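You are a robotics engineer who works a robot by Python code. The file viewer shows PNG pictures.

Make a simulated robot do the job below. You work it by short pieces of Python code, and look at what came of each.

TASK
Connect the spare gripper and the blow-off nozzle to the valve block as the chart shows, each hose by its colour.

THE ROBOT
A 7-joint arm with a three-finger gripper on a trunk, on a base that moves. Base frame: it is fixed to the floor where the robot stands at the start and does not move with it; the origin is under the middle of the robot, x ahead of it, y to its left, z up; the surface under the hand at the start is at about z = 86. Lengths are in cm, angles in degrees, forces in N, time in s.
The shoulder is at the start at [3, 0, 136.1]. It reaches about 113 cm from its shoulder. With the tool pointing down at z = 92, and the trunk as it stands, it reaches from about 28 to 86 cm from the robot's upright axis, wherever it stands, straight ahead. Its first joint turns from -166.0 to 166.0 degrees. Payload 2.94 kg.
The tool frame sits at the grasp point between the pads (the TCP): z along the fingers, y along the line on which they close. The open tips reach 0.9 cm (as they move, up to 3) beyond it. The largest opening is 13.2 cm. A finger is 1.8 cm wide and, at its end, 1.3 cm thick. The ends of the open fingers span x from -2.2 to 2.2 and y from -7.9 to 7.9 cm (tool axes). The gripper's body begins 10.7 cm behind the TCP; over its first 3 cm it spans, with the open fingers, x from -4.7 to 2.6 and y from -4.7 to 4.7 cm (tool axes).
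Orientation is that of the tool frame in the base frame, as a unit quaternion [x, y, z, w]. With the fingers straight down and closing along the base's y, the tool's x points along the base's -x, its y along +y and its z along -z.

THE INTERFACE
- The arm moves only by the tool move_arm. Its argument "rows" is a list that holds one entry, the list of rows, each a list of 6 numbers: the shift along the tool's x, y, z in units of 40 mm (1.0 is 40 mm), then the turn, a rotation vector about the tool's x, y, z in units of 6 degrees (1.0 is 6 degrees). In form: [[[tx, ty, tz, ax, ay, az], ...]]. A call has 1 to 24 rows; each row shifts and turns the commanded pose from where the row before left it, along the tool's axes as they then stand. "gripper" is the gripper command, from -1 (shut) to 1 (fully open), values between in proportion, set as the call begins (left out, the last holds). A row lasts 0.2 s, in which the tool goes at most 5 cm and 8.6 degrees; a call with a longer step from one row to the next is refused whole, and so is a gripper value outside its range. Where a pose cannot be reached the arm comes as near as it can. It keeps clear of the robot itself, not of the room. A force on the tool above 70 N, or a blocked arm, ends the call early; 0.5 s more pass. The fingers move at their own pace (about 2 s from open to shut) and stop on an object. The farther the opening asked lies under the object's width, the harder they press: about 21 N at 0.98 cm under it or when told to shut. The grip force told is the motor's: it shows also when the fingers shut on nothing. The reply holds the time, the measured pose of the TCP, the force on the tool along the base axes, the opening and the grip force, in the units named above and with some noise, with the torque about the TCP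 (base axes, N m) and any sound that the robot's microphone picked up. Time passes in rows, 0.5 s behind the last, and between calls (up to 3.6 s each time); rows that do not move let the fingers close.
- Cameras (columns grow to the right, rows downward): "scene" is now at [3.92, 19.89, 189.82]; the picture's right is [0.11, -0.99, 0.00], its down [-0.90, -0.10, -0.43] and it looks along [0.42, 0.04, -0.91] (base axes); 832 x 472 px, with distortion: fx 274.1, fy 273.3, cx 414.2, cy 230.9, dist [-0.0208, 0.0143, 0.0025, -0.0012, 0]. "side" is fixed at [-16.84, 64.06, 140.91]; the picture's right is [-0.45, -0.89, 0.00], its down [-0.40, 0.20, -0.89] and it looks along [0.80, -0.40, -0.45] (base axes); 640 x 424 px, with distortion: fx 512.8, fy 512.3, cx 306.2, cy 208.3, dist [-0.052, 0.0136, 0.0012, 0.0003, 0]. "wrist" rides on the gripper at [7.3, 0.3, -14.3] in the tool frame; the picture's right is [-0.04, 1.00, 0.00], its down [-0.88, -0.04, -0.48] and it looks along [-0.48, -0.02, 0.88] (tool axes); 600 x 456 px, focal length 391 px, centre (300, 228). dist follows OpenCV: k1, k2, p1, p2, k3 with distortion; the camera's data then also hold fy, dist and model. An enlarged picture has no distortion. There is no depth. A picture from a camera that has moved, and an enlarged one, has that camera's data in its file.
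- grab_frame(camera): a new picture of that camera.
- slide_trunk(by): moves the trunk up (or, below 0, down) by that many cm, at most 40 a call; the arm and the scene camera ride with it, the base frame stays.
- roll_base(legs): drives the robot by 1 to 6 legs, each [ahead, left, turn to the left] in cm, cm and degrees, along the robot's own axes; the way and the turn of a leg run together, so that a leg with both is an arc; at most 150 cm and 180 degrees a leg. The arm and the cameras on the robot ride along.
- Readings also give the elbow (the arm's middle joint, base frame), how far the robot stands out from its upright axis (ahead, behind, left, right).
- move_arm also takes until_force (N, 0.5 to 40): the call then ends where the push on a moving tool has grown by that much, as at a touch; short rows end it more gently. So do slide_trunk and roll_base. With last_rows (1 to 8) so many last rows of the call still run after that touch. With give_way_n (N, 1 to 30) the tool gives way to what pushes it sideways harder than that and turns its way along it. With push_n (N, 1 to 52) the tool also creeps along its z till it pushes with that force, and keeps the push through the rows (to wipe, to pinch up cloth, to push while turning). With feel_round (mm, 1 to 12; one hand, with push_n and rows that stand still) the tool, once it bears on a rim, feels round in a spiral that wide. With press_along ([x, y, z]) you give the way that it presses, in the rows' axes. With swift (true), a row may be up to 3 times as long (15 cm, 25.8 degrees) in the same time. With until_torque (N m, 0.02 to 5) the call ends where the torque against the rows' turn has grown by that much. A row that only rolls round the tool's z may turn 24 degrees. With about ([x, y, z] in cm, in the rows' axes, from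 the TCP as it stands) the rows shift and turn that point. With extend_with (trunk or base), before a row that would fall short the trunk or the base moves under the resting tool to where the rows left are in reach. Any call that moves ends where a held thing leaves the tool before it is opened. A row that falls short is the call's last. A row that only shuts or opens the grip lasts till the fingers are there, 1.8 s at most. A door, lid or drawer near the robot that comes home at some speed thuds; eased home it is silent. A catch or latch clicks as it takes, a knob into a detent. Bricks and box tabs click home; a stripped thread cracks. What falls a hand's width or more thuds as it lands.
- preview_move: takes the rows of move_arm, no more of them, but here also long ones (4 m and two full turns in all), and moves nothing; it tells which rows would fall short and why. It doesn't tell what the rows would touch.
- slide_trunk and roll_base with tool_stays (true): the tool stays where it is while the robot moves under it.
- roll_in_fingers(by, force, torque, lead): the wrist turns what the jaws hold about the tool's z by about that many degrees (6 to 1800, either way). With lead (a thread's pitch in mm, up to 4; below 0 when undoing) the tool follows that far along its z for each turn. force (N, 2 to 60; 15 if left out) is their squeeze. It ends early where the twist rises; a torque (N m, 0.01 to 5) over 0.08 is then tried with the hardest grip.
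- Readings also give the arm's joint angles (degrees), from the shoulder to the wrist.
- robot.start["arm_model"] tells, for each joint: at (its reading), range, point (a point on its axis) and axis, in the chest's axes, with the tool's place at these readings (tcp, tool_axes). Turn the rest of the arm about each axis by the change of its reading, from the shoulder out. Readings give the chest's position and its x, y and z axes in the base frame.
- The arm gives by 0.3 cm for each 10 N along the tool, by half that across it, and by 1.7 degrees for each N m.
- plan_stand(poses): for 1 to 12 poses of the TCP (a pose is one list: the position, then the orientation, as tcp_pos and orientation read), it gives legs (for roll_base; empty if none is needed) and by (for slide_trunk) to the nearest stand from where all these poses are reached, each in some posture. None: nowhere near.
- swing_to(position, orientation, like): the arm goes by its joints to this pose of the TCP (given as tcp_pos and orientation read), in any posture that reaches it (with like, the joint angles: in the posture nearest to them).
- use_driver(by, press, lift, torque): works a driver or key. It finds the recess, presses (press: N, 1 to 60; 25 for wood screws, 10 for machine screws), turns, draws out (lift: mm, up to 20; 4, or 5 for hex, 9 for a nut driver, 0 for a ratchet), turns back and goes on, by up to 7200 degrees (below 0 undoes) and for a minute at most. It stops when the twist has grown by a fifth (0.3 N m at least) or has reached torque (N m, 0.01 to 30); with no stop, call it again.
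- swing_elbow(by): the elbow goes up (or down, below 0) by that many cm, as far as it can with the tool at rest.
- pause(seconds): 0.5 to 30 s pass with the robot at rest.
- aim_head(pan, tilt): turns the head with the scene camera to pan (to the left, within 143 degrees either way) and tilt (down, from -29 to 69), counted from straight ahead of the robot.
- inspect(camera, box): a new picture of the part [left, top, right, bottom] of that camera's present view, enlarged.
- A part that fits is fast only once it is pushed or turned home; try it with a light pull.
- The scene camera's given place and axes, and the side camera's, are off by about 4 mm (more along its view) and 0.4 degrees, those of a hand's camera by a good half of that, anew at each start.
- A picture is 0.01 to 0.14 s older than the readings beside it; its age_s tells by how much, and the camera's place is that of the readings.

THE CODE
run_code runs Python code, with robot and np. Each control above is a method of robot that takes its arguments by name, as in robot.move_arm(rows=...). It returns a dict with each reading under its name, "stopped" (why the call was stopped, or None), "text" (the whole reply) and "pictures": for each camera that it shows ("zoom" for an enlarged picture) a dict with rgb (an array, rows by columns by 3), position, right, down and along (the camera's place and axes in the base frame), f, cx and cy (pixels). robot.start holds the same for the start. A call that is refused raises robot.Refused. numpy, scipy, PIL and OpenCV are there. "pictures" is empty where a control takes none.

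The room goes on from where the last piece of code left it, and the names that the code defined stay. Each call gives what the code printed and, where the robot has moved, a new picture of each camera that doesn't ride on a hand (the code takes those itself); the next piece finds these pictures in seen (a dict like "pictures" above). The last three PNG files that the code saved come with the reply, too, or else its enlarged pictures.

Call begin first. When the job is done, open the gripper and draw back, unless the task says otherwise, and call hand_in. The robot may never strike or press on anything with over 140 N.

Request:
begin()

```text
The code runs in /workdir/runs/start0.
clock: 0.0
tcp_pos: [52.19, 4.04, 118.17]
orientation: [0.0, 1.0, -0.001, -0.001]
force: [0.0, -0.2, 0.0]
ft_torque: [0.0, 0.0, 0.0]
opening: 13.18
finger_force: 0.0
joint angles: [-4.6, 10.2, 22.6, 108.1, 0.0, 38.9, 4.6]
elbow: [22.36, 1.74, 174.67]
trunk travel left (down, up): [-42.5, 11.5]
robot x, y, heading: [-0.2, -0.19, 0.2]
stands out: [57.8, 27.0, 28.2, 27.0]
chest position: [0.55, 0.17, 136.0]
chest axes: [[1.0, 0.0, -0.0041], [0.0, 1.0, -0.0013], [0.0041, 0.0013, 1.0]]
head pan, tilt: [6.1, 64.6]
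at 0 s; pictures: scene, side
```

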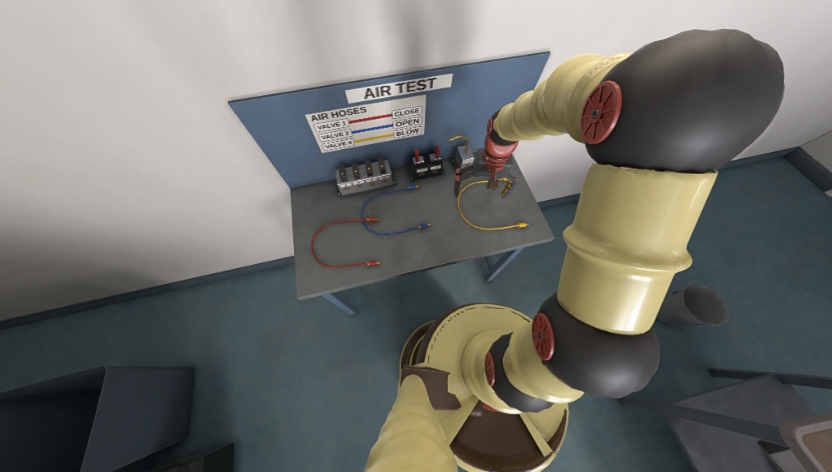

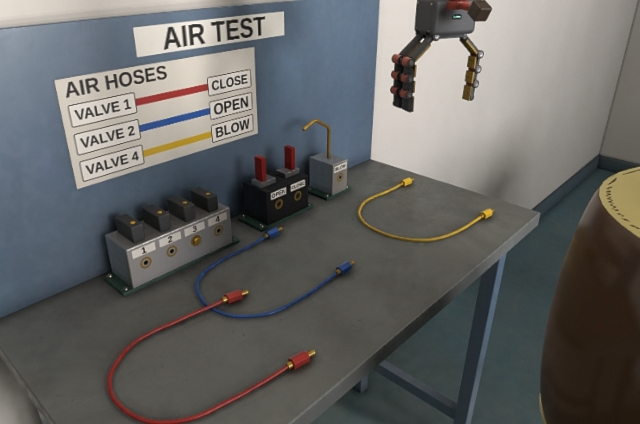

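```python
from PIL import Image
import cv2
print(robot.start.keys())
print(robot.start['arm_model'])
def save(p,name):
    Image.fromarray(p['rgb']).save(name)
r=robot.inspect(camera='side',box=[90,110,370,310]); save(r['pictures']['zoom'],'a.png')
print({k:v for k,v in r['pictures']['zoom'].items() if k!='rgb'}, r['pictures']['zoom']['rgb'].shape)
r=robot.inspect(camera='scene',box=[290,80,550,280]); save(r['pictures']['zoom'],'b.png')
r=robot.grab_frame(camera='wrist'); save(r['pictures']['wrist'],'c.png')
print({k:v for k,v in r['pictures']['wrist'].items() if k!='rgb'})
print(r['text'])
```

```text
dict_keys(['stopped', 'text', 'clock', 'tcp_pos', 'orientation', 'force', 'ft_torque', 'opening', 'finger_force', 'joint angles', 'elbow', 'trunk travel left (down, up)', 'robot x, y, heading', 'stands out', 'chest position', 'chest axes', 'head pan, tilt', 'pictures', 'arm_model'])
{'at': [-4.61, 10.16, 22.64, 108.14, 0.0, 38.88, 4.6], 'range': [[-164.0, 164.0], [-84.0, 118.0], [-26.0, 95.0], [2.0, 147.0], [-164.0, 164.0], [-115.0, 115.0], [-172.0, 172.0]], 'point': [[2.51, -0.15, -17.68], [2.44, -0.17, 0.12], [6.28, 0.12, 22.14], [21.76, 1.35, 38.75], [33.31, 2.29, 31.16], [51.03, 3.74, 9.44], [51.08, 3.75, 2.44]], 'axis': [[0.0041, 0.0013, -1.0], [-0.0803, 0.9968, 0.0009], [-0.0803, 0.9968, 0.0009], [-0.0803, 0.9968, 0.0009], [0.6313, 0.0516, -0.7738], [-0.0803, 0.9968, 0.0009], [0.0073, 0.0015, -1.0]], 'slides': [False, False, False, False, False, False, False], 'tcp': [51.23, 3.78, -17.36], 'tool_axes': [[-1.0, -0.0001, -0.0073], [-0.0001, 1.0, 0.0015], [0.0073, 0.0015, -1.0]]}
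{'position': array([-16.84,  64.06, 140.91]), 'right': array([-0.449 , -0.8935,  0.    ]), 'down': array([-0.4017,  0.2018, -0.8933]), 'along': array([ 0.7982, -0.4011, -0.4495]), 'f': 1070.2, 'cx': 481.3, 'cy': 207.9, 'age_s': 0.08} (422, 640, 3)
{'position': array([ 44.96,   4.36, 132.5 ]), 'right': array([ 0.0437,  0.9991, -0.0011]), 'down': array([ 0.8782, -0.0379,  0.4769]), 'along': array([ 0.4764, -0.0217, -0.879 ]), 'f': 391.4, 'cx': 300.0, 'cy': 228.0, 'age_s': 0.028}
taken
at 0 s; pictures: a.png, b.png, c.png
```

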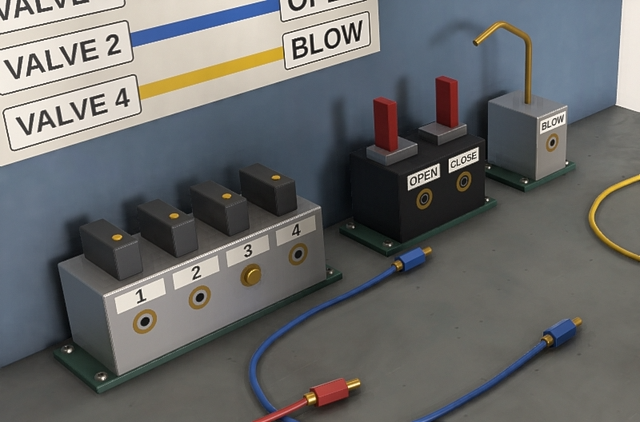

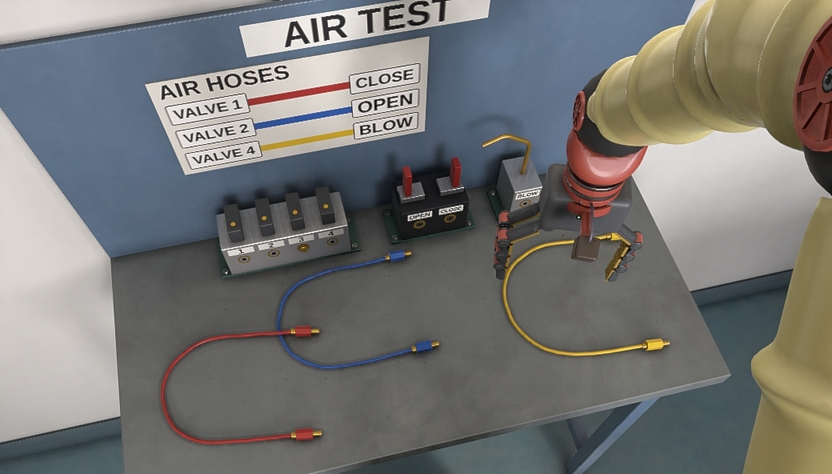

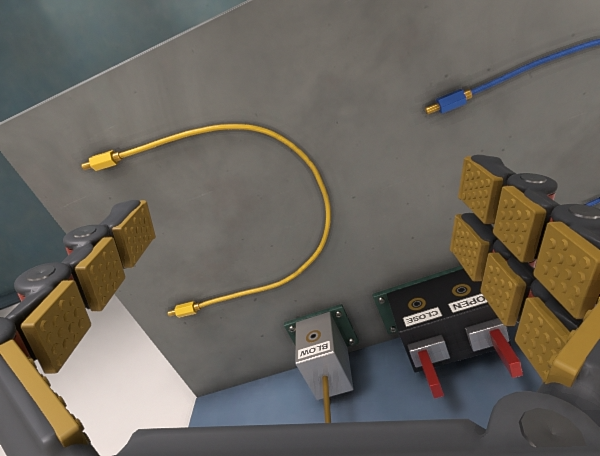

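```python
from scipy.spatial.transform import Rotation as Rot
np.set_printoptions(precision=2,suppress=True,linewidth=150)
def ray(p,u,v):
    if 'dist' in p and p.get('dist') is not None:
        K=np.array([[p['f'],0,p['cx']],[0,p.get('fy',p['f']),p['cy']],[0,0,1.]])
        x,y=cv2.undistortPoints(np.array([[[u,v]]],float),K,np.array(p['dist'],float))[0,0]
    else:
        x=(u-p['cx'])/p['f']; y=(v-p['cy'])/p['f']
    d=np.array(p['along'])+x*np.array(p['right'])+y*np.array(p['down'])
    return np.array(p['position'],float),d/np.linalg.norm(d)
def onz(p,u,v,z):
    o,d=ray(p,u,v); return o+d*(z-o[2])/d[2]
def tri(*obs):
    A=np.zeros((3,3));b=np.zeros(3);rs=[]
    for p,u,v in obs:
        o,d=ray(p,u,v);M=np.eye(3)-np.outer(d,d);A+=M;b+=M@o;rs.append((o,M))
    X=np.linalg.solve(A,b)
    return X,np.array([np.linalg.norm(M@(X-o)) for o,M in rs])
def proj(p,X):
    d=np.array(X,float)-np.array(p['position']);z=d@p['along']
    x=d@p['right']/z;y=d@p['down']/z
    if p.get('dist') is not None:
        k1,k2,p1,p2,k3=p['dist'];r2=x*x+y*y;s=1+k1*r2+k2*r2*r2+k3*r2**3
        x,y=x*s+2*p1*x*y+p2*(r2+2*x*x),y*s+p1*(r2+2*y*y)+2*p2*x*y
    return np.array([p['cx']+p['f']*x,p['cy']+p.get('fy',p['f'])*y])
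zs=robot.inspect(camera='side',box=[90,110,370,310])['pictures']['zoom']
zc=robot.inspect(camera='scene',box=[290,80,550,280])['pictures']['zoom']
w0=robot.grab_frame(camera='wrist')['pictures']['wrist']
print(zc['rgb'].shape)
for n,a,b in [('v1',(145,321),(245,259)),('v2',(200,297),(274,253)),('v4',(298,254),(333,241)),('open',(424,198),(419,224)),('close',(464,181),(450,218)),('blow',(552,142),(526,204)),('blue far',(411,260),(397,257)),('blue near',(562,332),(424,347)),('red far',(329,392),(304,331))]:
    print(n,*tri((zs,*a),(zc,*b)))
print(tri((zs,552,142),(zc,526,204),(w0,312,336)))
print(tri((zs,464,181),(zc,450,218),(w0,416,303)))
print(tri((zs,562,332),(zc,424,347),(w0,453,102)))
for n,u,v in [('red near',304,435),('yel near',655,345),('corner',730,377),('corner bl',110,257)]:
    print(n,onz(zc,u,v,86.7))
print(onz(w0,102,160,86.7),onz(w0,184,309,86.7))
```

```text
(474, 832, 3)
v1 [67.24 55.19 90.32] [0.51 0.51]
v2 [68.96 50.01 90.44] [0.59 0.59]
v4 [72.81 39.56 90.36] [0.6 0.6]
open [78.1  23.87 90.68] [0.66 0.66]
close [80.16 18.13 90.61] [0.67 0.67]
blow [85.15  3.89 90.58] [0.56 0.56]
blue far [73.13 27.59 86.48] [0.59 0.59]
blue near [54.29 20.66 86.67] [0.66 0.66]
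red far [55.51 42.71 86.34] [0.54 0.54]
(array([84.97,  4.08, 90.79]), array([0.67, 0.46, 0.23]))
(array([79.76, 18.31, 90.9 ]), array([0.71, 0.68, 0.17]))
(array([54.12, 20.87, 86.98]), array([0.8 , 0.55, 0.28]))
red near [36.22 39.71 86.7 ]
yel near [ 59.62 -20.17  86.7 ]
corner [ 54.66 -32.88  86.7 ]
corner bl [67.63 82.86 86.7 ]
[ 59.34 -20.44  86.7 ] [ 82.85 -14.76  86.7 ]
at 0 s; pictures: 005_zoom.png, 006_zoom.png
```

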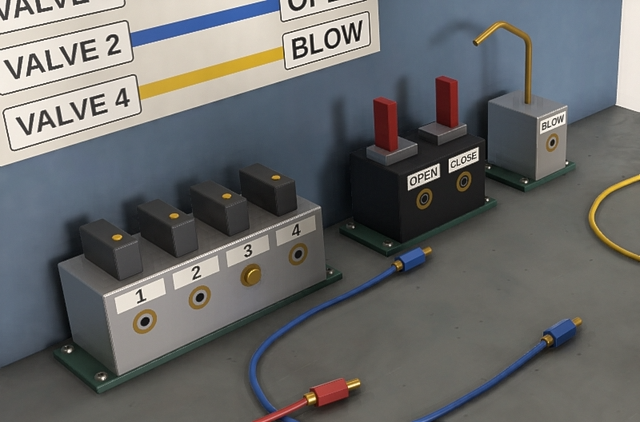

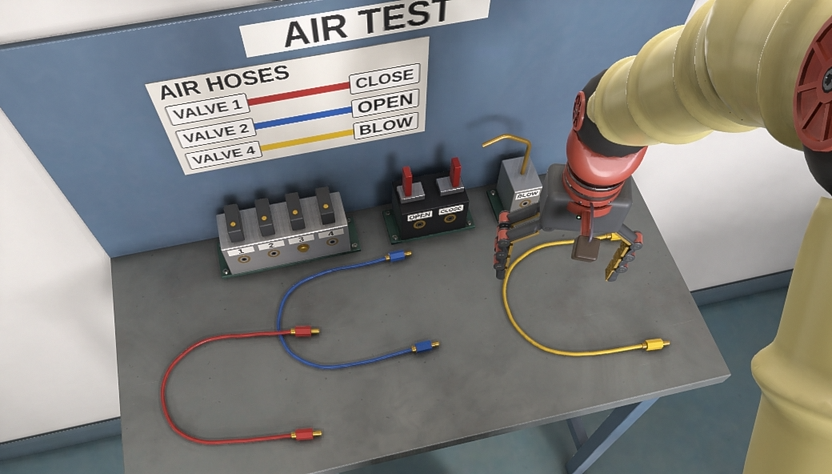

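```python
TH=np.radians(19.3)
N=np.array([np.cos(TH),np.sin(TH),0]);T=np.array([-np.sin(TH),np.cos(TH),0]);Z=np.array([0,0,1.])
def W(n,t,z): return n*N+t*T+z*Z
def NT(p): return np.array([p@N,p@T,p[2]])
S={'r':robot.start}
def upd(r):
    S['r']=r; return r
def pose():
    r=S['r']; return np.array(r['tcp_pos'],float),Rot.from_quat(r['orientation']).as_matrix()
def show(r=None):
    r=r or S['r']
    p=np.array(r['tcp_pos']);R=Rot.from_quat(r['orientation']).as_matrix();f=np.array(r['force'])
    print('t',r['clock'],'ntz',NT(p),'F',NT(f),'M',NT(np.array(r['ft_torque'])),'open',r['opening'],'gf',r['finger_force'],'stop',r['stopped'])
def cam(c,name=None):
    p=robot.grab_frame(camera=c)['pictures'][c]
    if name: save(p,name)
    return p
def zoom(c,box,name=None):
    p=robot.inspect(camera=c,box=[int(x) for x in box])['pictures']['zoom']
    if name: save(p,name)
    return p
def zoomat(c,X,half,name=None,base=None):
    b=base or cam(c); u,v=proj(b,X); h,w=b['rgb'].shape[:2]; hv=half*h/w
    u=min(max(u,half),w-half); v=min(max(v,hv),h-hv)
    return zoom(c,[u-half,v-hv,u+half,v+hv],name)
def grip(g,n=1):
    return upd(robot.move_arm(rows=[[[0]*6]*n],gripper=g))
r=grip(-0.4,2);print(r['text'])
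a=cam('wrist'); b=zoom('side',[340,0,560,146])
r=grip(-1,2);print(r['text'])
c=cam('wrist'); d=zoom('side',[340,0,560,146])
Image.fromarray(np.hstack([a['rgb'],c['rgb']])).save('a.png')
Image.fromarray(np.hstack([b['rgb'],d['rgb']])).save('b.png')
```

```text
clock: 2.6
tcp_pos: [52.06, 3.89, 118.31]
orientation: [0.001, 1.0, -0.003, 0.002]
force: [-0.2, 1.3, 0.0]
mean force: [-0.14, -0.14, -0.2]
ft_torque: [0.03, -0.03, -0.04]
opening: 3.97
finger_force: 0.1
joint angles: [-4.6, 9.8, 22.7, 108.4, -0.4, 38.7, 4.9]
elbow: [22.23, 1.88, 174.74]
joints allow a turn about the tool's z of: [160.0, -170.0]
trunk travel left (down, up): [-42.5, 11.5]
robot x, y, heading: [-0.2, -0.19, 0.2]
stands out: [57.6, 27.0, 28.1, 27.0]
chest position: [0.55, 0.16, 136.01]
chest axes: [[1.0, 0.0, -0.0041], [0.0, 1.0, -0.0012], [0.0041, 0.0012, 1.0]]
head pan, tilt: [6.1, 64.6]
clock: 4.0
tcp_pos: [52.02, 3.88, 118.3]
orientation: [0.0, 1.0, -0.001, 0.001]
force: [0.2, 0.4, -0.7]
mean force: [-0.18, 0.06, 0.3]
ft_torque: [-0.02, 0.01, 0.02]
opening: 0.0
finger_force: 17.8
joint angles: [-4.5, 9.8, 22.7, 108.4, -0.1, 38.8, 4.6]
elbow: [22.08, 1.44, 174.7]
joints allow a turn about the tool's z of: [160.0, -170.0]
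trunk travel left (down, up): [-42.5, 11.5]
robot x, y, heading: [-0.2, -0.19, 0.2]
stands out: [57.6, 27.0, 28.1, 27.0]
chest position: [0.55, 0.17, 136.0]
chest axes: [[1.0, 0.0, -0.0041], [0.0, 1.0, -0.0012], [0.0041, 0.0012, 1.0]]
head pan, tilt: [6.1, 64.6]
at 4 s; pictures: scene, side, a.png, b.png
```

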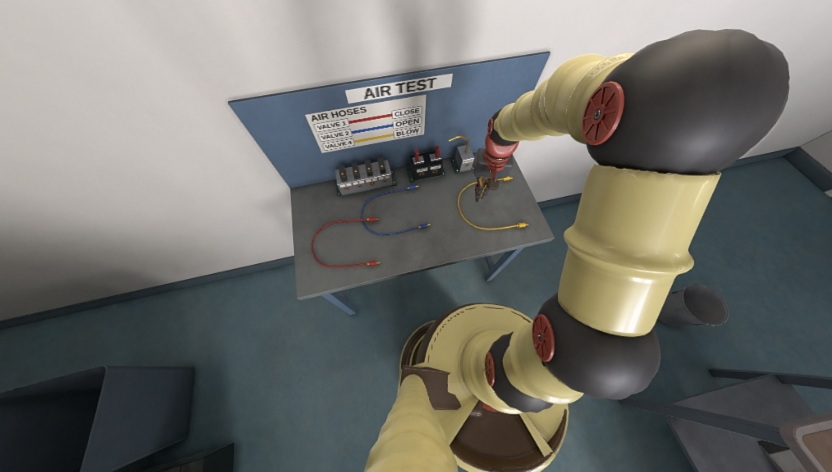

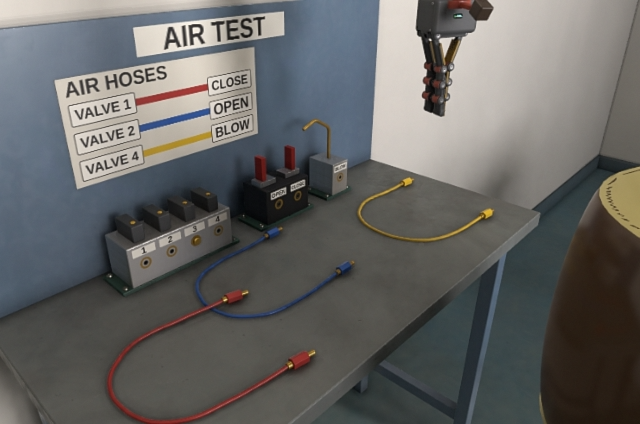

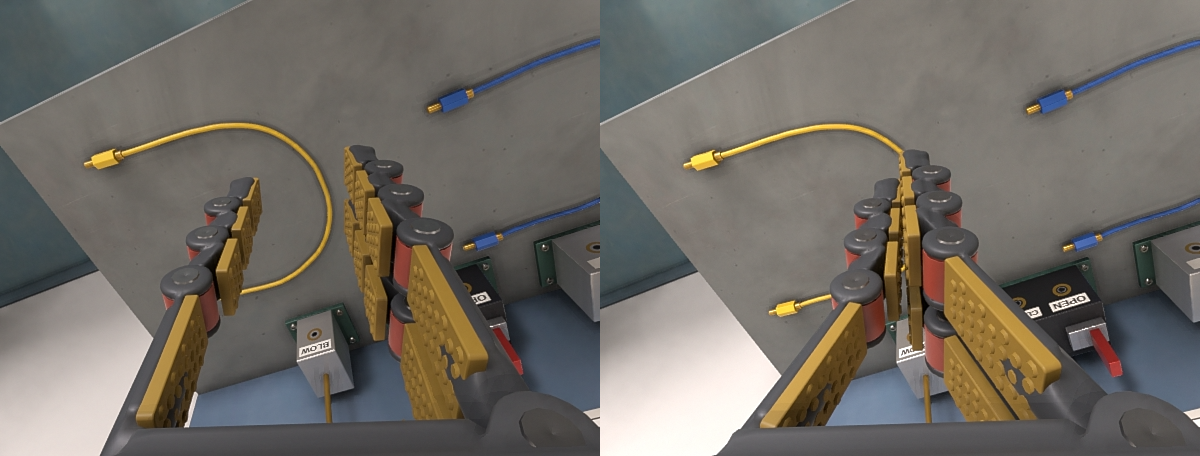

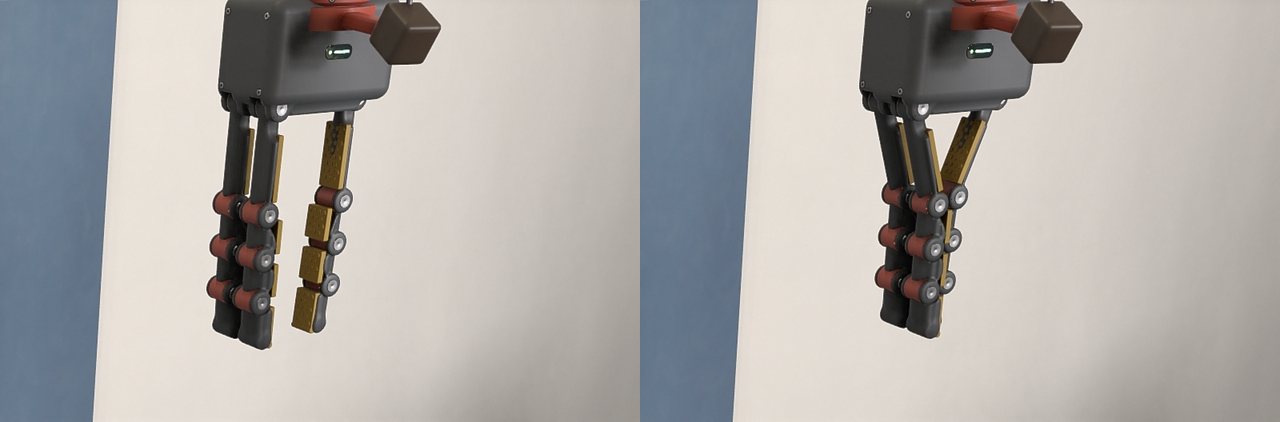

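```python
def rows_to(p0,R0,p1,R1,step=2.0,astep=5.0,nmin=1):
    rv=Rot.from_matrix(R0.T@R1).as_rotvec()
    n=int(max(nmin,np.ceil(np.linalg.norm(p1-p0)/step),np.ceil(np.degrees(np.linalg.norm(rv))/astep)))
    rows=[];R=R0.copy();dR=Rot.from_rotvec(rv/n).as_matrix()
    for i in range(n):
        d=R.T@(p1-p0)/n
        rows.append([float(x) for x in list(d/4)+list(np.degrees(rv/n)/6)]);R=R@dR
    return rows
def go(p1,R1=None,step=2.0,astep=5.0,g=None,hold=0,quiet=False,**kw):
    p0,R0=pose(); R1=R0 if R1 is None else R1
    rows=rows_to(p0,R0,np.array(p1,float),R1,step,astep)+[[0]*6]*hold
    while rows:
        a=dict(kw)
        if g is not None: a['gripper']=g
        r=upd(robot.move_arm(rows=[rows[:24]],**a)); rows=rows[24:]
        if r['stopped']: break
    if not quiet: show(r)
    return r
def RD(yaw=0,tilt=0):
    # tool down; yaw=0: tool -x along N; tilt>0 : fingers lean toward tool -x direction
    R=np.column_stack([-N,T,-Z])
    return Rot.from_rotvec(Z*np.radians(yaw)).as_matrix()@R@Rot.from_rotvec([0,-np.radians(tilt),0]).as_matrix()
def G(w): return w/13.2*2-1
print(RD(0,20))
grip(G(6),2)
r=upd(robot.roll_base(legs=[[0,0,19.1],[7,0,0]]));print(r['text'])
```

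```text
[[-0.89 -0.33  0.32]
 [-0.31  0.94  0.11]
 [-0.34  0.   -0.94]]
clock: 8.6
tcp_pos: [54.8, 23.05, 118.2]
orientation: [-0.167, 0.986, -0.001, -0.002]
force: [0.6, 1.6, 0.4]
ft_torque: [0.0, 0.0, 0.01]
opening: 6.03
finger_force: 0.1
joint angles: [-4.4, 10.0, 22.6, 108.1, 0.1, 39.2, 4.3]
elbow: [27.26, 10.94, 174.53]
trunk travel left (down, up): [-42.5, 11.5]
robot x, y, heading: [6.68, 2.3, 18.9]
stands out: [57.9, 27.3, 28.2, 27.0]
chest position: [7.14, 2.7, 135.99]
chest axes: [[0.9455, 0.3256, -0.0052], [-0.3256, 0.9455, -0.0013], [0.0045, 0.0029, 1.0]]
head pan, tilt: [6.1, 64.6]
at 9 s; pictures: scene, side
```

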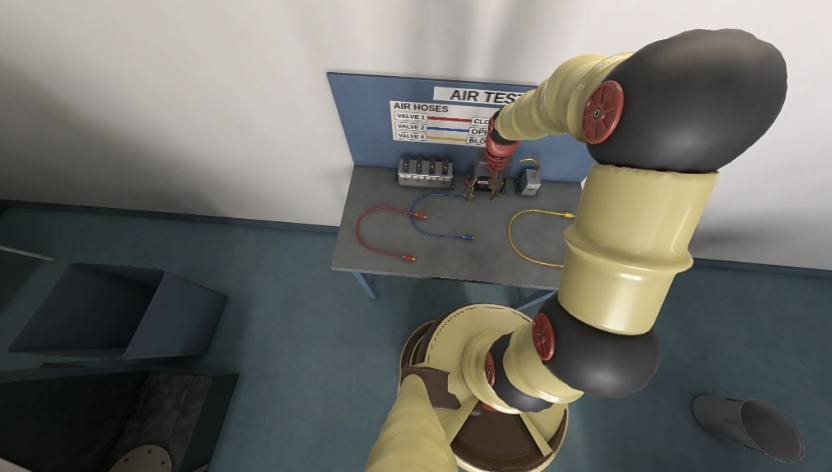

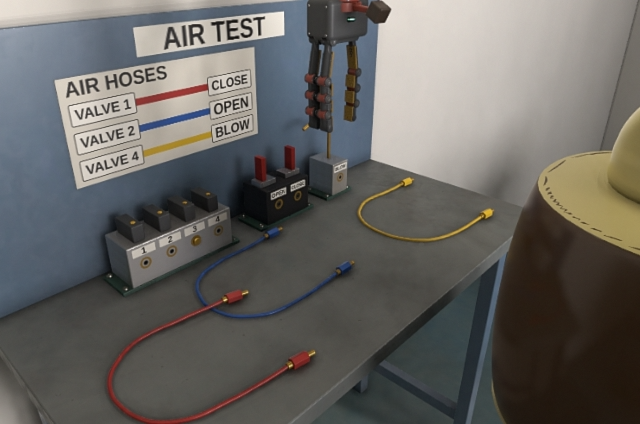

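```python
V={}
go(W(70,27,102),RD(0),g=1,step=3,hold=2); V['a']=cam('wrist','a.png')
go(W(72,18,97),RD(0),hold=2); V['b']=cam('wrist','b.png')
go(W(70,-5,98),RD(0),hold=2); V['c']=cam('wrist','c.png')
```

```text
t 11.6 ntz [ 70.02  26.88 102.14] F [-0.25 -0.12 -0.4 ] M [-0.01  0.01  0.02] open 13.21 gf 0.1 stop None
t 13.4 ntz [71.81 18.07 97.06] F [-0.41  0.04 -0.4 ] M [-0.   -0.03  0.03] open 13.21 gf 0.0 stop None
t 16.4 ntz [70.24 -4.95 97.84] F [ 0.34 -0.23  0.1 ] M [-0.01  0.01  0.01] open 13.21 gf 0.1 stop None
at 16 s; pictures: scene, side, a.png, b.png, c.png
```

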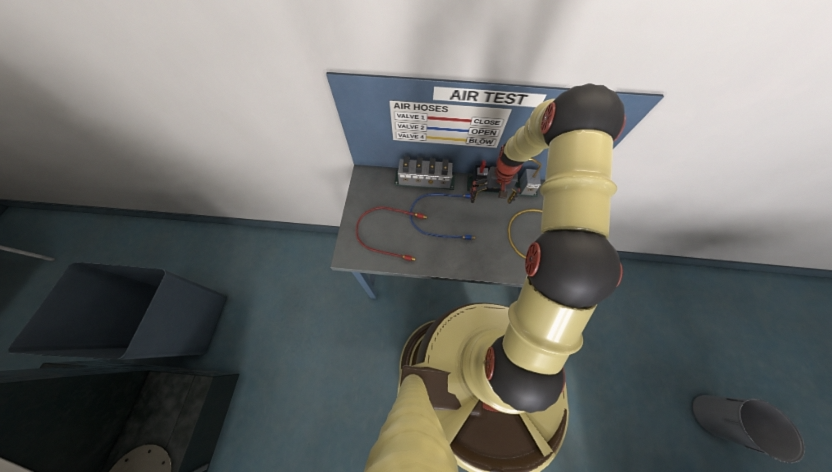

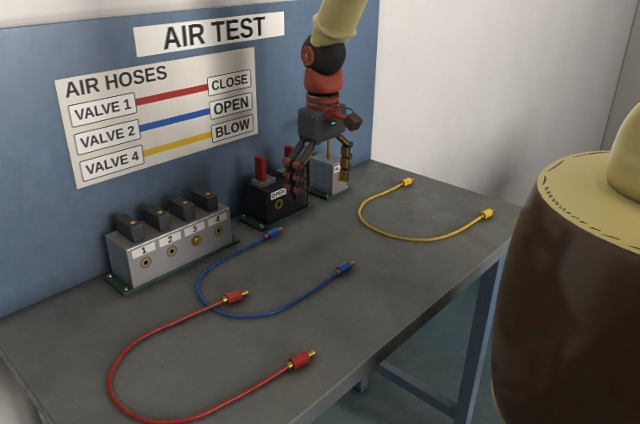

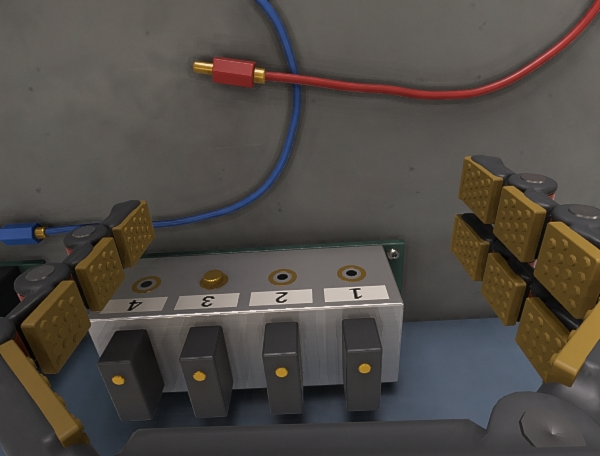

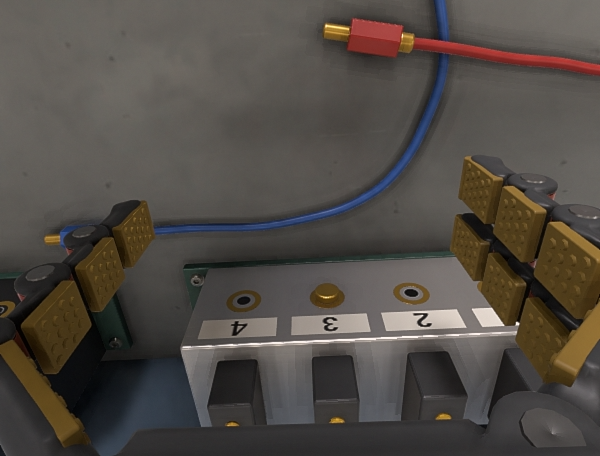

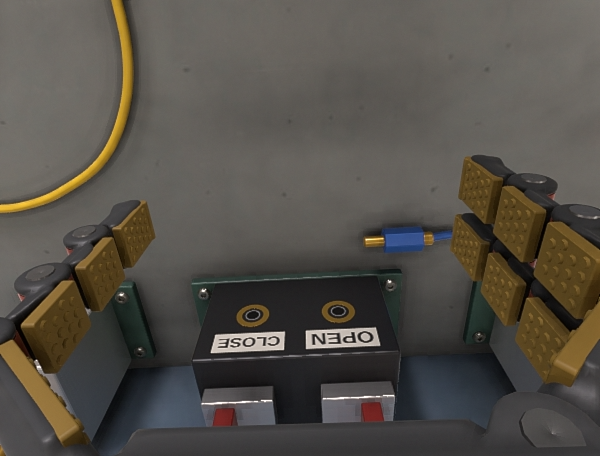

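```python
za=zoom('wrist',[220,270,370,384],'a.png'); zb=zoom('wrist',[350,200,450,276],'b.png')
for k in ['a','b','c']: print(NT(V[k]['position']))
print(NT(za['position']),za['f'],zb['f'])
for n,o in [('v2',((V['a'],282.5,276.5),(V['b'],411.5,293))),('v4',((V['a'],146.5,284),(V['b'],244,300.5))),('red tip',((V['a'],193,67),(V['b'],324,31)))]:
    X,e=tri(*o);print(n,NT(X),e)
```

```text
[ 62.57  27.35 116.55]
[ 64.57  18.39 111.47]
[ 62.87  -4.81 112.21]
[ 62.87  -4.81 112.21] 1565.8 2348.7
v2 [80.86 25.15 90.83] [0. 0.]
v4 [81.15 14.02 90.67] [0. 0.]
red tip [65.35 19.78 86.95] [0.03 0.03]
at 16 s; pictures: a.png, b.png
```

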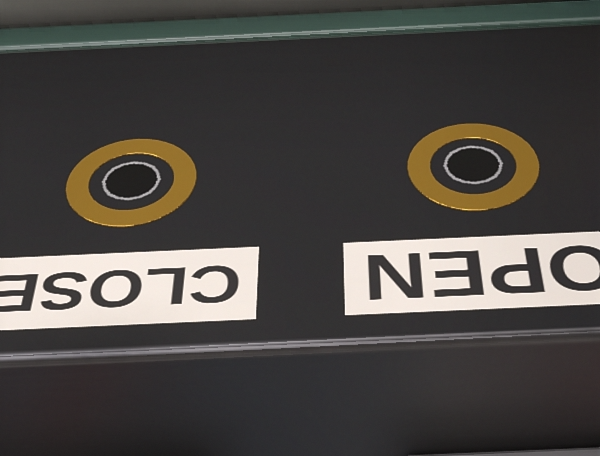

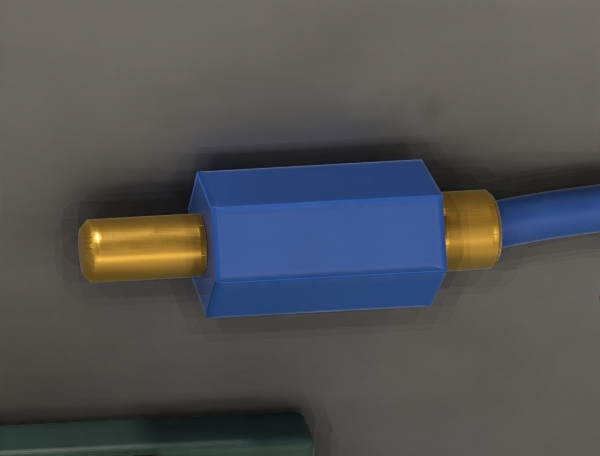

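```python
P0={'v1':W(80.9,30.6,90.75),'v2':W(80.9,25.1,90.75),'v4':W(81,14,90.75),'open':W(81.3,-2.6,90.8),'close':W(81.3,-8.7,90.8),'blow':W(81.5,-24,90.8)}
def ring(p):
    hsv=cv2.cvtColor(p['rgb'],cv2.COLOR_RGB2HSV)
    m=((hsv[...,0]>12)&(hsv[...,0]<32)&(hsv[...,1]>110)&(hsv[...,2]>60)).astype(np.uint8)
    m=cv2.morphologyEx(m,cv2.MORPH_CLOSE,np.ones((3,3)))
    cs,h=cv2.findContours(m,cv2.RETR_CCOMP,cv2.CHAIN_APPROX_NONE)
    best=None
    for i,c in enumerate(cs):
        if h[0][i][3]!=-1 or h[0][i][2]==-1 or len(c)<100: continue
        e=cv2.fitEllipse(c); A=np.pi*e[1][0]*e[1][1]/4
        if abs(cv2.contourArea(c)/A-1)>0.02: continue
        d=np.hypot(e[0][0]-300,e[0][1]-228)
        if best is None or d<best[0]: best=(d,e)
    return None if best is None else best[1]
OBS={k:[] for k in P0}
def look_ports(keys):
    b=cam('wrist')
    for k in keys:
        u,v=proj(b,P0[k])
        if not(30<u<570 and 30<v<410): continue
        z=zoomat('wrist',P0[k],50,base=b); e=ring(z)
        if e is None: print(k,'none');continue
        OBS[k].append((z,e[0][0],e[0][1],e,pose())); print(k,np.array(e[0]),np.array(e[1]))
look_ports(['open','close'])
go(W(70,-22,98),RD(0),hold=3); look_ports(['blow']); cam('wrist','a.png')
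go(W(66,-15,100),RD(0,25),hold=3); look_ports(['blow','open','close']); cam('wrist','b.png')
go(W(70,-5,95),RD(0,30),hold=3); look_ports(['open','close']);cam('wrist','c.png')
```

```text
open [283.47 220.07] [130.93 198.1 ]
close [292.21 225.62] [128.29 198.39]
t 19.4 ntz [ 69.96 -22.    98.07] F [ 0.7   0.18 -0.6 ] M [0.   0.01 0.01] open 13.21 gf 0.1 stop None
blow [332.15 223.52] [128.22 192.7 ]
t 22.3 ntz [ 65.91 -14.87 100.01] F [0.32 0.31 0.7 ] M [ 0.01 -0.01  0.  ] open 13.21 gf 0.0 stop None
blow [323.55 246.3 ] [124.76 161.44]
open none
close [305.81 245.54] [131.98 163.82]
t 24.3 ntz [70.02 -4.99 95.12] F [-1.2   0.21  0.5 ] M [ 0.01  0.03 -0.02] open 13.21 gf 0.1 stop None
open [294.9  243.98] [174.25 196.95]
close [301.99 249.2 ] [171.22 196.57]
at 24 s; pictures: scene, side, a.png, b.png, c.png
```

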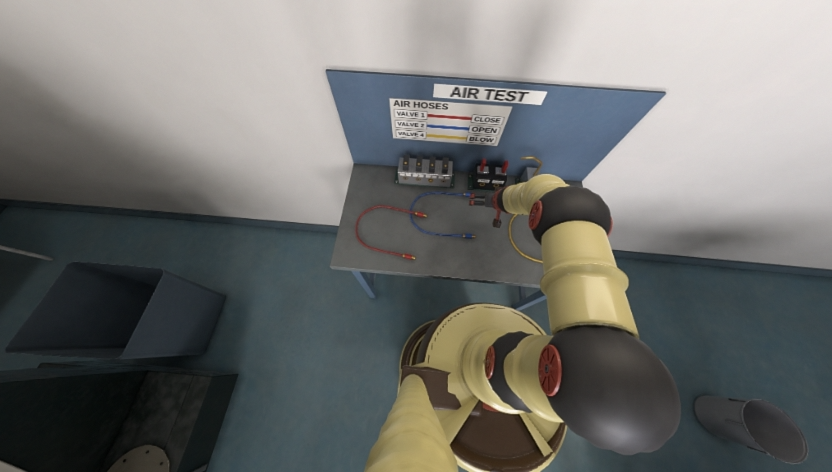

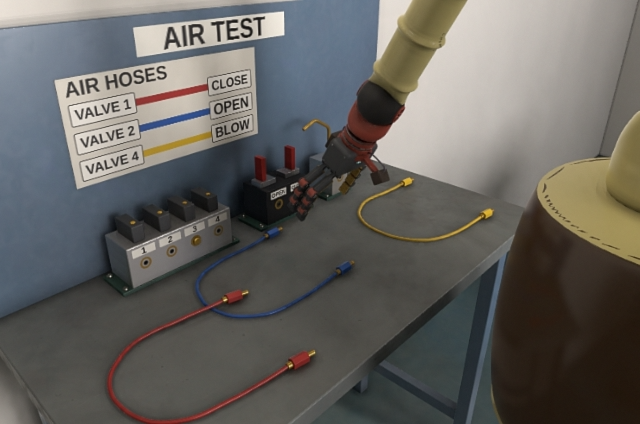

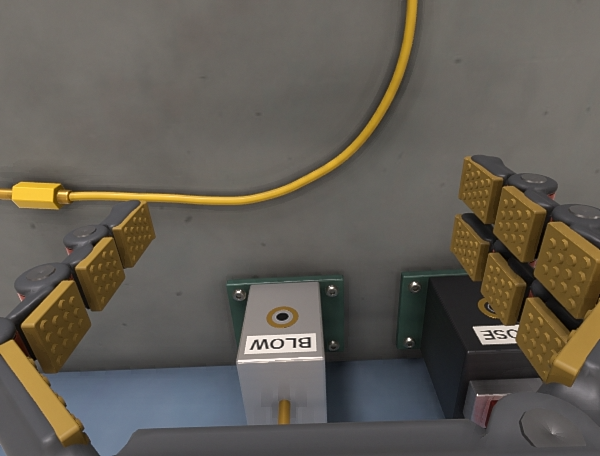

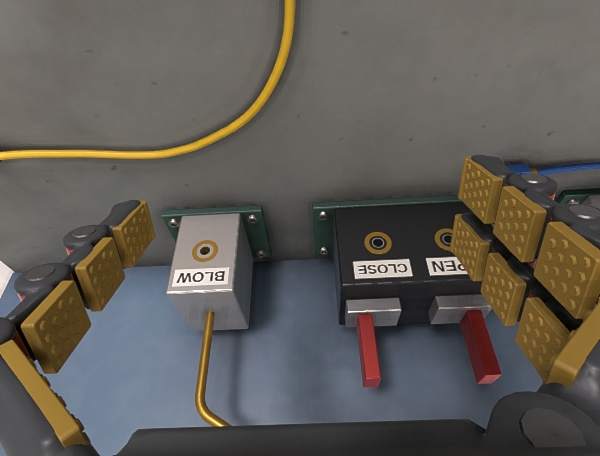

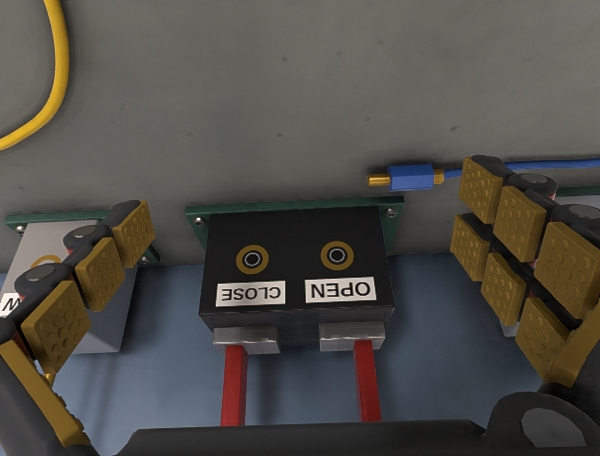

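```python
go(W(71,14,96),RD(0,30),hold=3); look_ports(['v4','v2'])
go(W(71,28,96),RD(0,30),hold=3); look_ports(['v1','v2'])
go(W(73,28,97),RD(0,0),hold=3); look_ports(['v1','v2'])
go(W(73,24,97),RD(-30,10),hold=3); look_ports(['v1','v2','v4'])
go(W(73,19,97),RD(30,10),hold=3); look_ports(['v1','v2','v4'])
go(W(73,14,97),RD(0,0),hold=3); look_ports(['v4'])
go(W(73,-2,98),RD(-30,10),hold=3); look_ports(['open','close'])
go(W(73,-10,98),RD(30,10),hold=3); look_ports(['open','close'])
go(W(72,-20,98),RD(-30,10),hold=3); look_ports(['blow'])
go(W(72,-28,98),RD(30,10),hold=3); look_ports(['blow'])
for k in OBS:
    X,e=tri(*[o[:3] for o in OBS[k]]);print(k,NT(X),e)
save(cam('wrist'),'a.png')
```

```text
t 27.8 ntz [71.11 13.99 95.87] F [-0.73  0.04 -0.1 ] M [-0.01  0.01  0.03] open 13.21 gf 0.1 stop None
v4 [300.99 253.95] [170.5  197.63]
v2 none
t 30.3 ntz [71.08 27.99 96.01] F [ 0.19 -0.07 -1.2 ] M [ 0.01 -0.01 -0.01] open 13.21 gf 0.1 stop None
v1 [307.81 250.17] [169.7  199.56]
v2 [305.   253.66] [167.42 198.  ]
t 31.7 ntz [72.14 28.07 96.54] F [0.93 0.52 0.2 ] M [-0.02 -0.02  0.03] open 13.21 gf 0.1 stop None
v1 [306.2  237.63] [147.84 208.59]
v2 [306.96 243.88] [145.4  206.58]
t 33.5 ntz [73.22 23.81 97.13] F [-0.48 -0.47  0.6 ] M [0.01 0.02 0.02] open 13.21 gf 0.0 stop None
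v1 none
v2 [278.68 243.13] [137.44 219.16]
v4 [282.89 245.9 ] [102.7  193.71]
t 35.0 ntz [72.91 22.28 97.01] F [-0.28  0.42 -0.2 ] M [0.   0.   0.01] open 13.21 gf 0.1 stop None
v1 none
v2 [297.09 241.24] [143.54 213.73]
v4 [293.69 242.28] [125.51 207.11]
t 35.6 ntz [72.61 21.9  96.98] F [-0.1  -0.28  0.4 ] M [0.01 0.02 0.  ] open 13.21 gf 0.0 stop None
v4 [298.4  248.56] [127.05 207.18]
t 38.9 ntz [73.12 -2.03 97.89] F [ 0.38 -0.13 -0.5 ] M [ 0.    0.01 -0.01] open 13.21 gf 0.1 stop None
open [264.66 231.71] [127.98 207.85]
close [277.89 236.28] [110.01 193.77]
t 39.8 ntz [73.06 -3.22 97.9 ] F [0.1  0.28 0.7 ] M [0. 0. 0.] open 13.21 gf 0.0 stop None
open [285.12 231.67] [134.94 208.04]
close [292.6  234.47] [120.73 197.07]
t 41.1 ntz [72.41 -7.84 97.88] F [ 0.37 -0.76  0.  ] M [0.04 0.03 0.  ] open 13.21 gf 0.1 stop None
blow [299.7  237.46] [ 91.03 186.95]
t 42.4 ntz [72.58 -8.2  97.9 ] F [0.17 0.47 0.3 ] M [-0.02  0.03 -0.02] open 13.21 gf 0.1 stop None
blow [309.98 237.89] [ 92.31 187.45]
v1 [80.43 30.59 91.27] [0. 0.]
v2 [80.53 25.05 91.26] [0.1  0.14 0.16 0.08]
v4 [80.87 13.98 91.1 ] [0.05 0.1  0.04 0.11]
open [80.76 -2.77 91.26] [0.07 0.04 0.05 0.06]
close [80.93 -8.7  91.21] [0.05 0.05 0.04 0.07 0.08]
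blow [ 81.15 -23.6   91.25] [0.09 0.02 0.05 0.1 ]
at 42 s; pictures: scene, side, a.png
```

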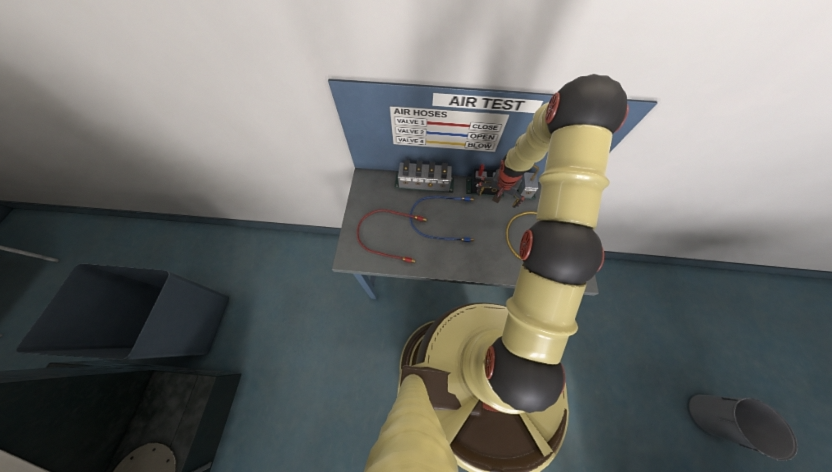

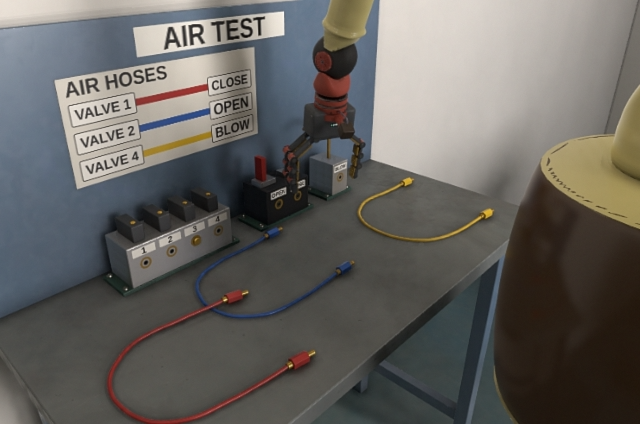

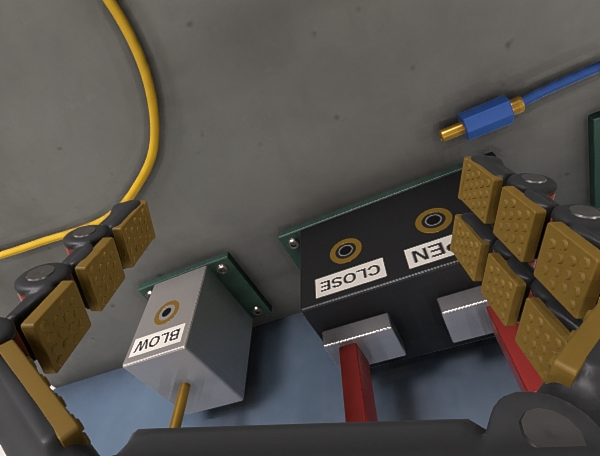

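```python
print(S['r']['text']); print(S['r'].keys())
p0,R0=pose()
print(robot.preview_move(rows=[rows_to(p0,R0,W(72,-20,98),RD(0,0))])['text'])
```

```text
clock: 42.4
tcp_pos: [71.21, 16.25, 97.9]
orientation: [0.026, 0.996, -0.007, 0.09]
force: [0.0, 0.5, 0.3]
ft_torque: [-0.03, 0.02, -0.02]
opening: 13.21
finger_force: 0.1
joint angles: [5.8, 51.8, 4.3, 101.7, 164.4, -12.7, -148.9]
elbow: [46.99, 11.73, 161.44]
out of reach, approached as far as the arm can: row 1 (row 1: joint 5 at its end (1 is at the shoulder); short by 1.5 cm and 4.0 degrees)
joints allow a turn about the tool's z of: [320.0, -20.0]
trunk travel left (down, up): [-44.9, 9.1]
robot x, y, heading: [6.66, 2.3, 18.9]
stands out: [70.8, 27.3, 28.0, 27.0]
chest position: [7.33, 2.53, 138.45]
chest axes: [[0.9455, 0.3257, -0.006], [-0.3257, 0.9455, -0.0003], [0.0055, 0.0023, 1.0]]
head pan, tilt: [6.1, 64.6]
dict_keys(['stopped', 'text', 'clock', 'tcp_pos', 'orientation', 'force', 'ft_torque', 'opening', 'finger_force', 'joint angles', 'elbow', 'out of reach, approached as far as the arm can', "joints allow a turn about the tool's z of", 'trunk travel left (down, up)', 'robot x, y, heading', 'stands out', 'chest position', 'chest axes', 'head pan, tilt', 'pictures'])
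would fall short: row 1, 2, 3, 4, 5, 6 (row 1: joint 5 at its end (1 is at the shoulder); short by 1.7 cm and 4.0 degrees; another posture of the arm reaches the last pose; with extend_with the robot looks for a place from which the rows are in reach)
at 42 s; pictures: scene, side
```

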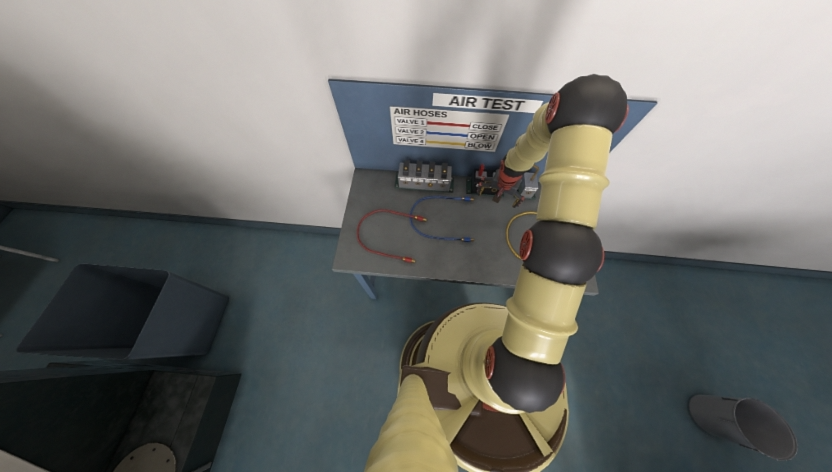

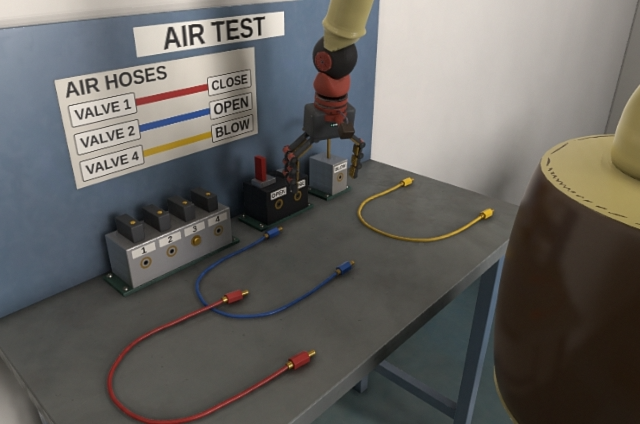

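```python
def show(r=None):
    r=r or S['r']
    p=np.array(r['tcp_pos']);f=np.array(r.get('mean force',r['force']))
    print('t',r['clock'],'ntz',NT(p),'F',NT(f),'M',NT(np.array(r['ft_torque'])),'open',r['opening'],'gf',r['finger_force'],'stop',r['stopped'],'q',np.round(r['joint angles']))
    std={'stopped','text','clock','tcp_pos','orientation','force','mean force','ft_torque','opening','finger_force','joint angles','elbow',"joints allow a turn about the tool's z of",'trunk travel left (down, up)','robot x, y, heading','stands out','chest position','chest axes','head pan, tilt','pictures'}
    for k in r:
        if k not in std: print('   !!',k,':',r[k])
def short(r): return any(k.startswith('out of reach') for k in r)
def go(p1,R1=None,step=2.0,astep=5.0,g=None,hold=0,quiet=False,**kw):
    p0,R0=pose(); R1=R0 if R1 is None else R1
    rows=rows_to(p0,R0,np.array(p1,float),R1,step,astep)+[[0]*6]*hold
    while rows:
        a=dict(kw)
        if g is not None: a['gripper']=g
        r=upd(robot.move_arm(rows=[rows[:24]],**a)); rows=rows[24:]
        if r['stopped'] or short(r): break
    if not quiet or short(r): show(r)
    if short(r): raise RuntimeError('fell short')
    return r
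p0,R0=pose()
go(p0+W(-10,2,14),R0)
```

```text
t 44.8 ntz [ 63.65  -6.38 110.15] F [ 0.58  0.75 -0.1 ] M [0.01 0.02 0.02] open 13.21 gf 0.1 stop None q [   5.   34.    1.  122.  164.  -14. -148.]
   !! out of reach, approached as far as the arm can : row 9 (row 9: joint 5 at its end (1 is at the shoulder); short by 2.0 cm and 0.0 degrees)
Traceback (most recent call last):
  File "code10", line 22, in <module>
    go(p0+W(-10,2,14),R0)
    ~~^^^^^^^^^^^^^^^^^^^
  File "code10", line 19, in go
    if short(r): raise RuntimeError('fell short')
                 ^^^^^^^^^^^^^^^^^^^^^^^^^^^^^^^^
RuntimeError: fell short
at 45 s; pictures: scene, side
```

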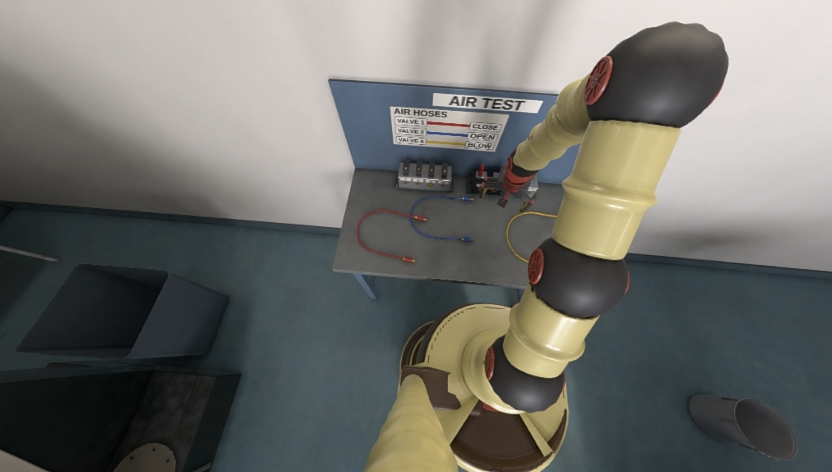

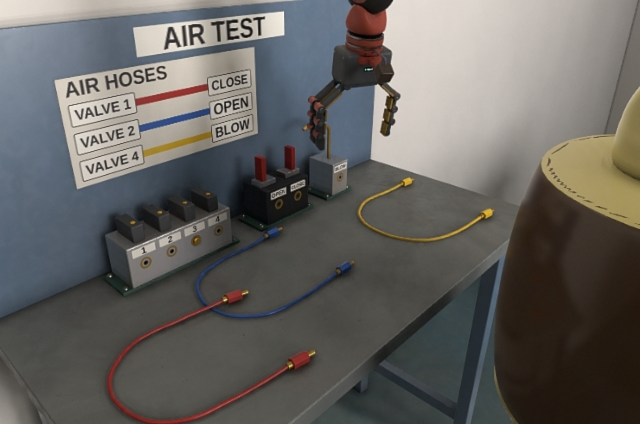

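```python
q=Rot.from_matrix(RD(0)).as_quat()
r=upd(robot.swing_to(position=list(W(60,0,115)),orientation=list(q),like=[0,12,22,108,0,39,0]));show()
r=upd(robot.slide_trunk(by=-9,tool_stays=True));show();print(r['trunk travel left (down, up)'])
```

```text
t 49.5 ntz [ 60.1   -0.12 115.09] F [ 0.62 -0.64 -0.4 ] M [-0.01  0.01  0.01] open 13.21 gf 0.1 stop None q [ -0.  30.  -8. 125.   0.  32.  -1.]
t 51.5 ntz [ 60.07  -0.1  115.08] F [ 0.95 -0.01  0.9 ] M [-0.02 -0.03 -0.03] open 13.21 gf 0.1 stop None q [ -0.  24. -12. 124.   0.  44.  -0.]
[-33.6, 20.4]
at 51 s; pictures: scene, side
```

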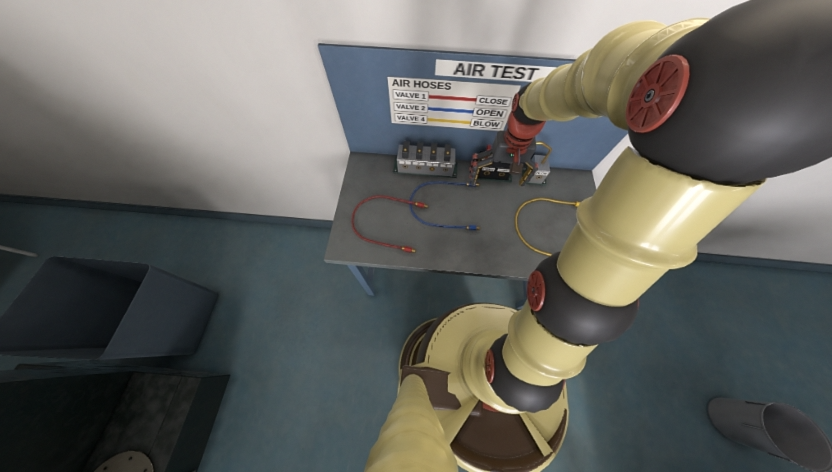

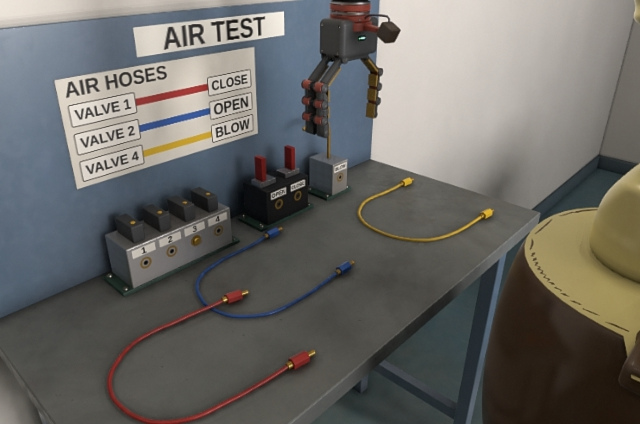

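```python
go(W(56,-10,92),RD(0),g=G(3.6),step=3,hold=2)
r=go(W(56,-10,87.5),RD(0),step=0.2,until_force=3); 
r=upd(robot.pause(seconds=0.6));show()
a=zoomat('side',pose()[0]-Z*1.5,45,'a.png')
go(pose()[0]+Z*1.5,RD(0),g=G(1.6),hold=4)
r=go(W(56,-10,87.5),RD(0),step=0.15,until_force=3); 
r=upd(robot.pause(seconds=0.6));show()
b=zoomat('side',pose()[0]-Z*1.5,45,'b.png')
go(pose()[0]+Z*3,RD(0))
```

```text
t 54.1 ntz [55.92 -9.85 91.92] F [ 0.06 -0.34 -0.49] M [-0.02  0.01  0.02] open 3.63 gf 0.2 stop None q [ 12.  40.   2. 124.  -1.  14. -11.]
t 58.0 ntz [ 55.75 -10.12  89.12] F [-0.76  0.26  1.4 ] M [ 0.06 -0.02  0.03] open 3.63 gf 0.1 stop stopped in row 17: the force on the tool changed by as much as was asked; the commanded pose now lies on the row's line, as far along as the tool got q [ 12.  43.   3. 122.  -1.  11. -11.]
   !! stopped in row 17 : the force on the tool changed by as much as was asked; the commanded pose now lies on the row's line, as far along as the tool got
t 58.6 ntz [ 55.75 -10.12  89.13] F [-0.12  0.03  1.19] M [ 0.04 -0.01  0.03] open 3.63 gf 0.0 stop None q [ 12.  43.   3. 122.  -1.  11. -11.]
t 59.7 ntz [ 55.75 -10.09  90.49] F [-0.03 -0.09  0.12] M [-0.01  0.03 -0.01] open 1.6 gf 0.1 stop None q [ 12.  41.   3. 123.   1.  12. -14.]
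t 63.0 ntz [ 55.84 -10.24  88.9 ] F [0.13 0.38 1.2 ] M [0.02 0.   0.  ] open 1.6 gf 0.0 stop stopped in row 14: the force on the tool changed by as much as was asked; the commanded pose now lies on the row's line, as far along as the tool got q [ 12.  43.   4. 122.   1.  11. -14.]
   !! stopped in row 14 : the force on the tool changed by as much as was asked; the commanded pose now lies on the row's line, as far along as the tool got
t 63.6 ntz [ 55.82 -10.25  88.91] F [-0.25  0.01  0.24] M [0.01 0.01 0.02] open 1.6 gf 0.1 stop None q [ 12.  43.   4. 122.   1.  11. -14.]
t 64.6 ntz [ 55.95 -10.03  91.85] F [0.79 0.15 0.7 ] M [ 0.02 -0.02  0.02] open 1.6 gf 0.1 stop None q [ 12.  40.   3. 123.   1.  14. -13.]
at 65 s; pictures: scene, side, a.png, b.png
```

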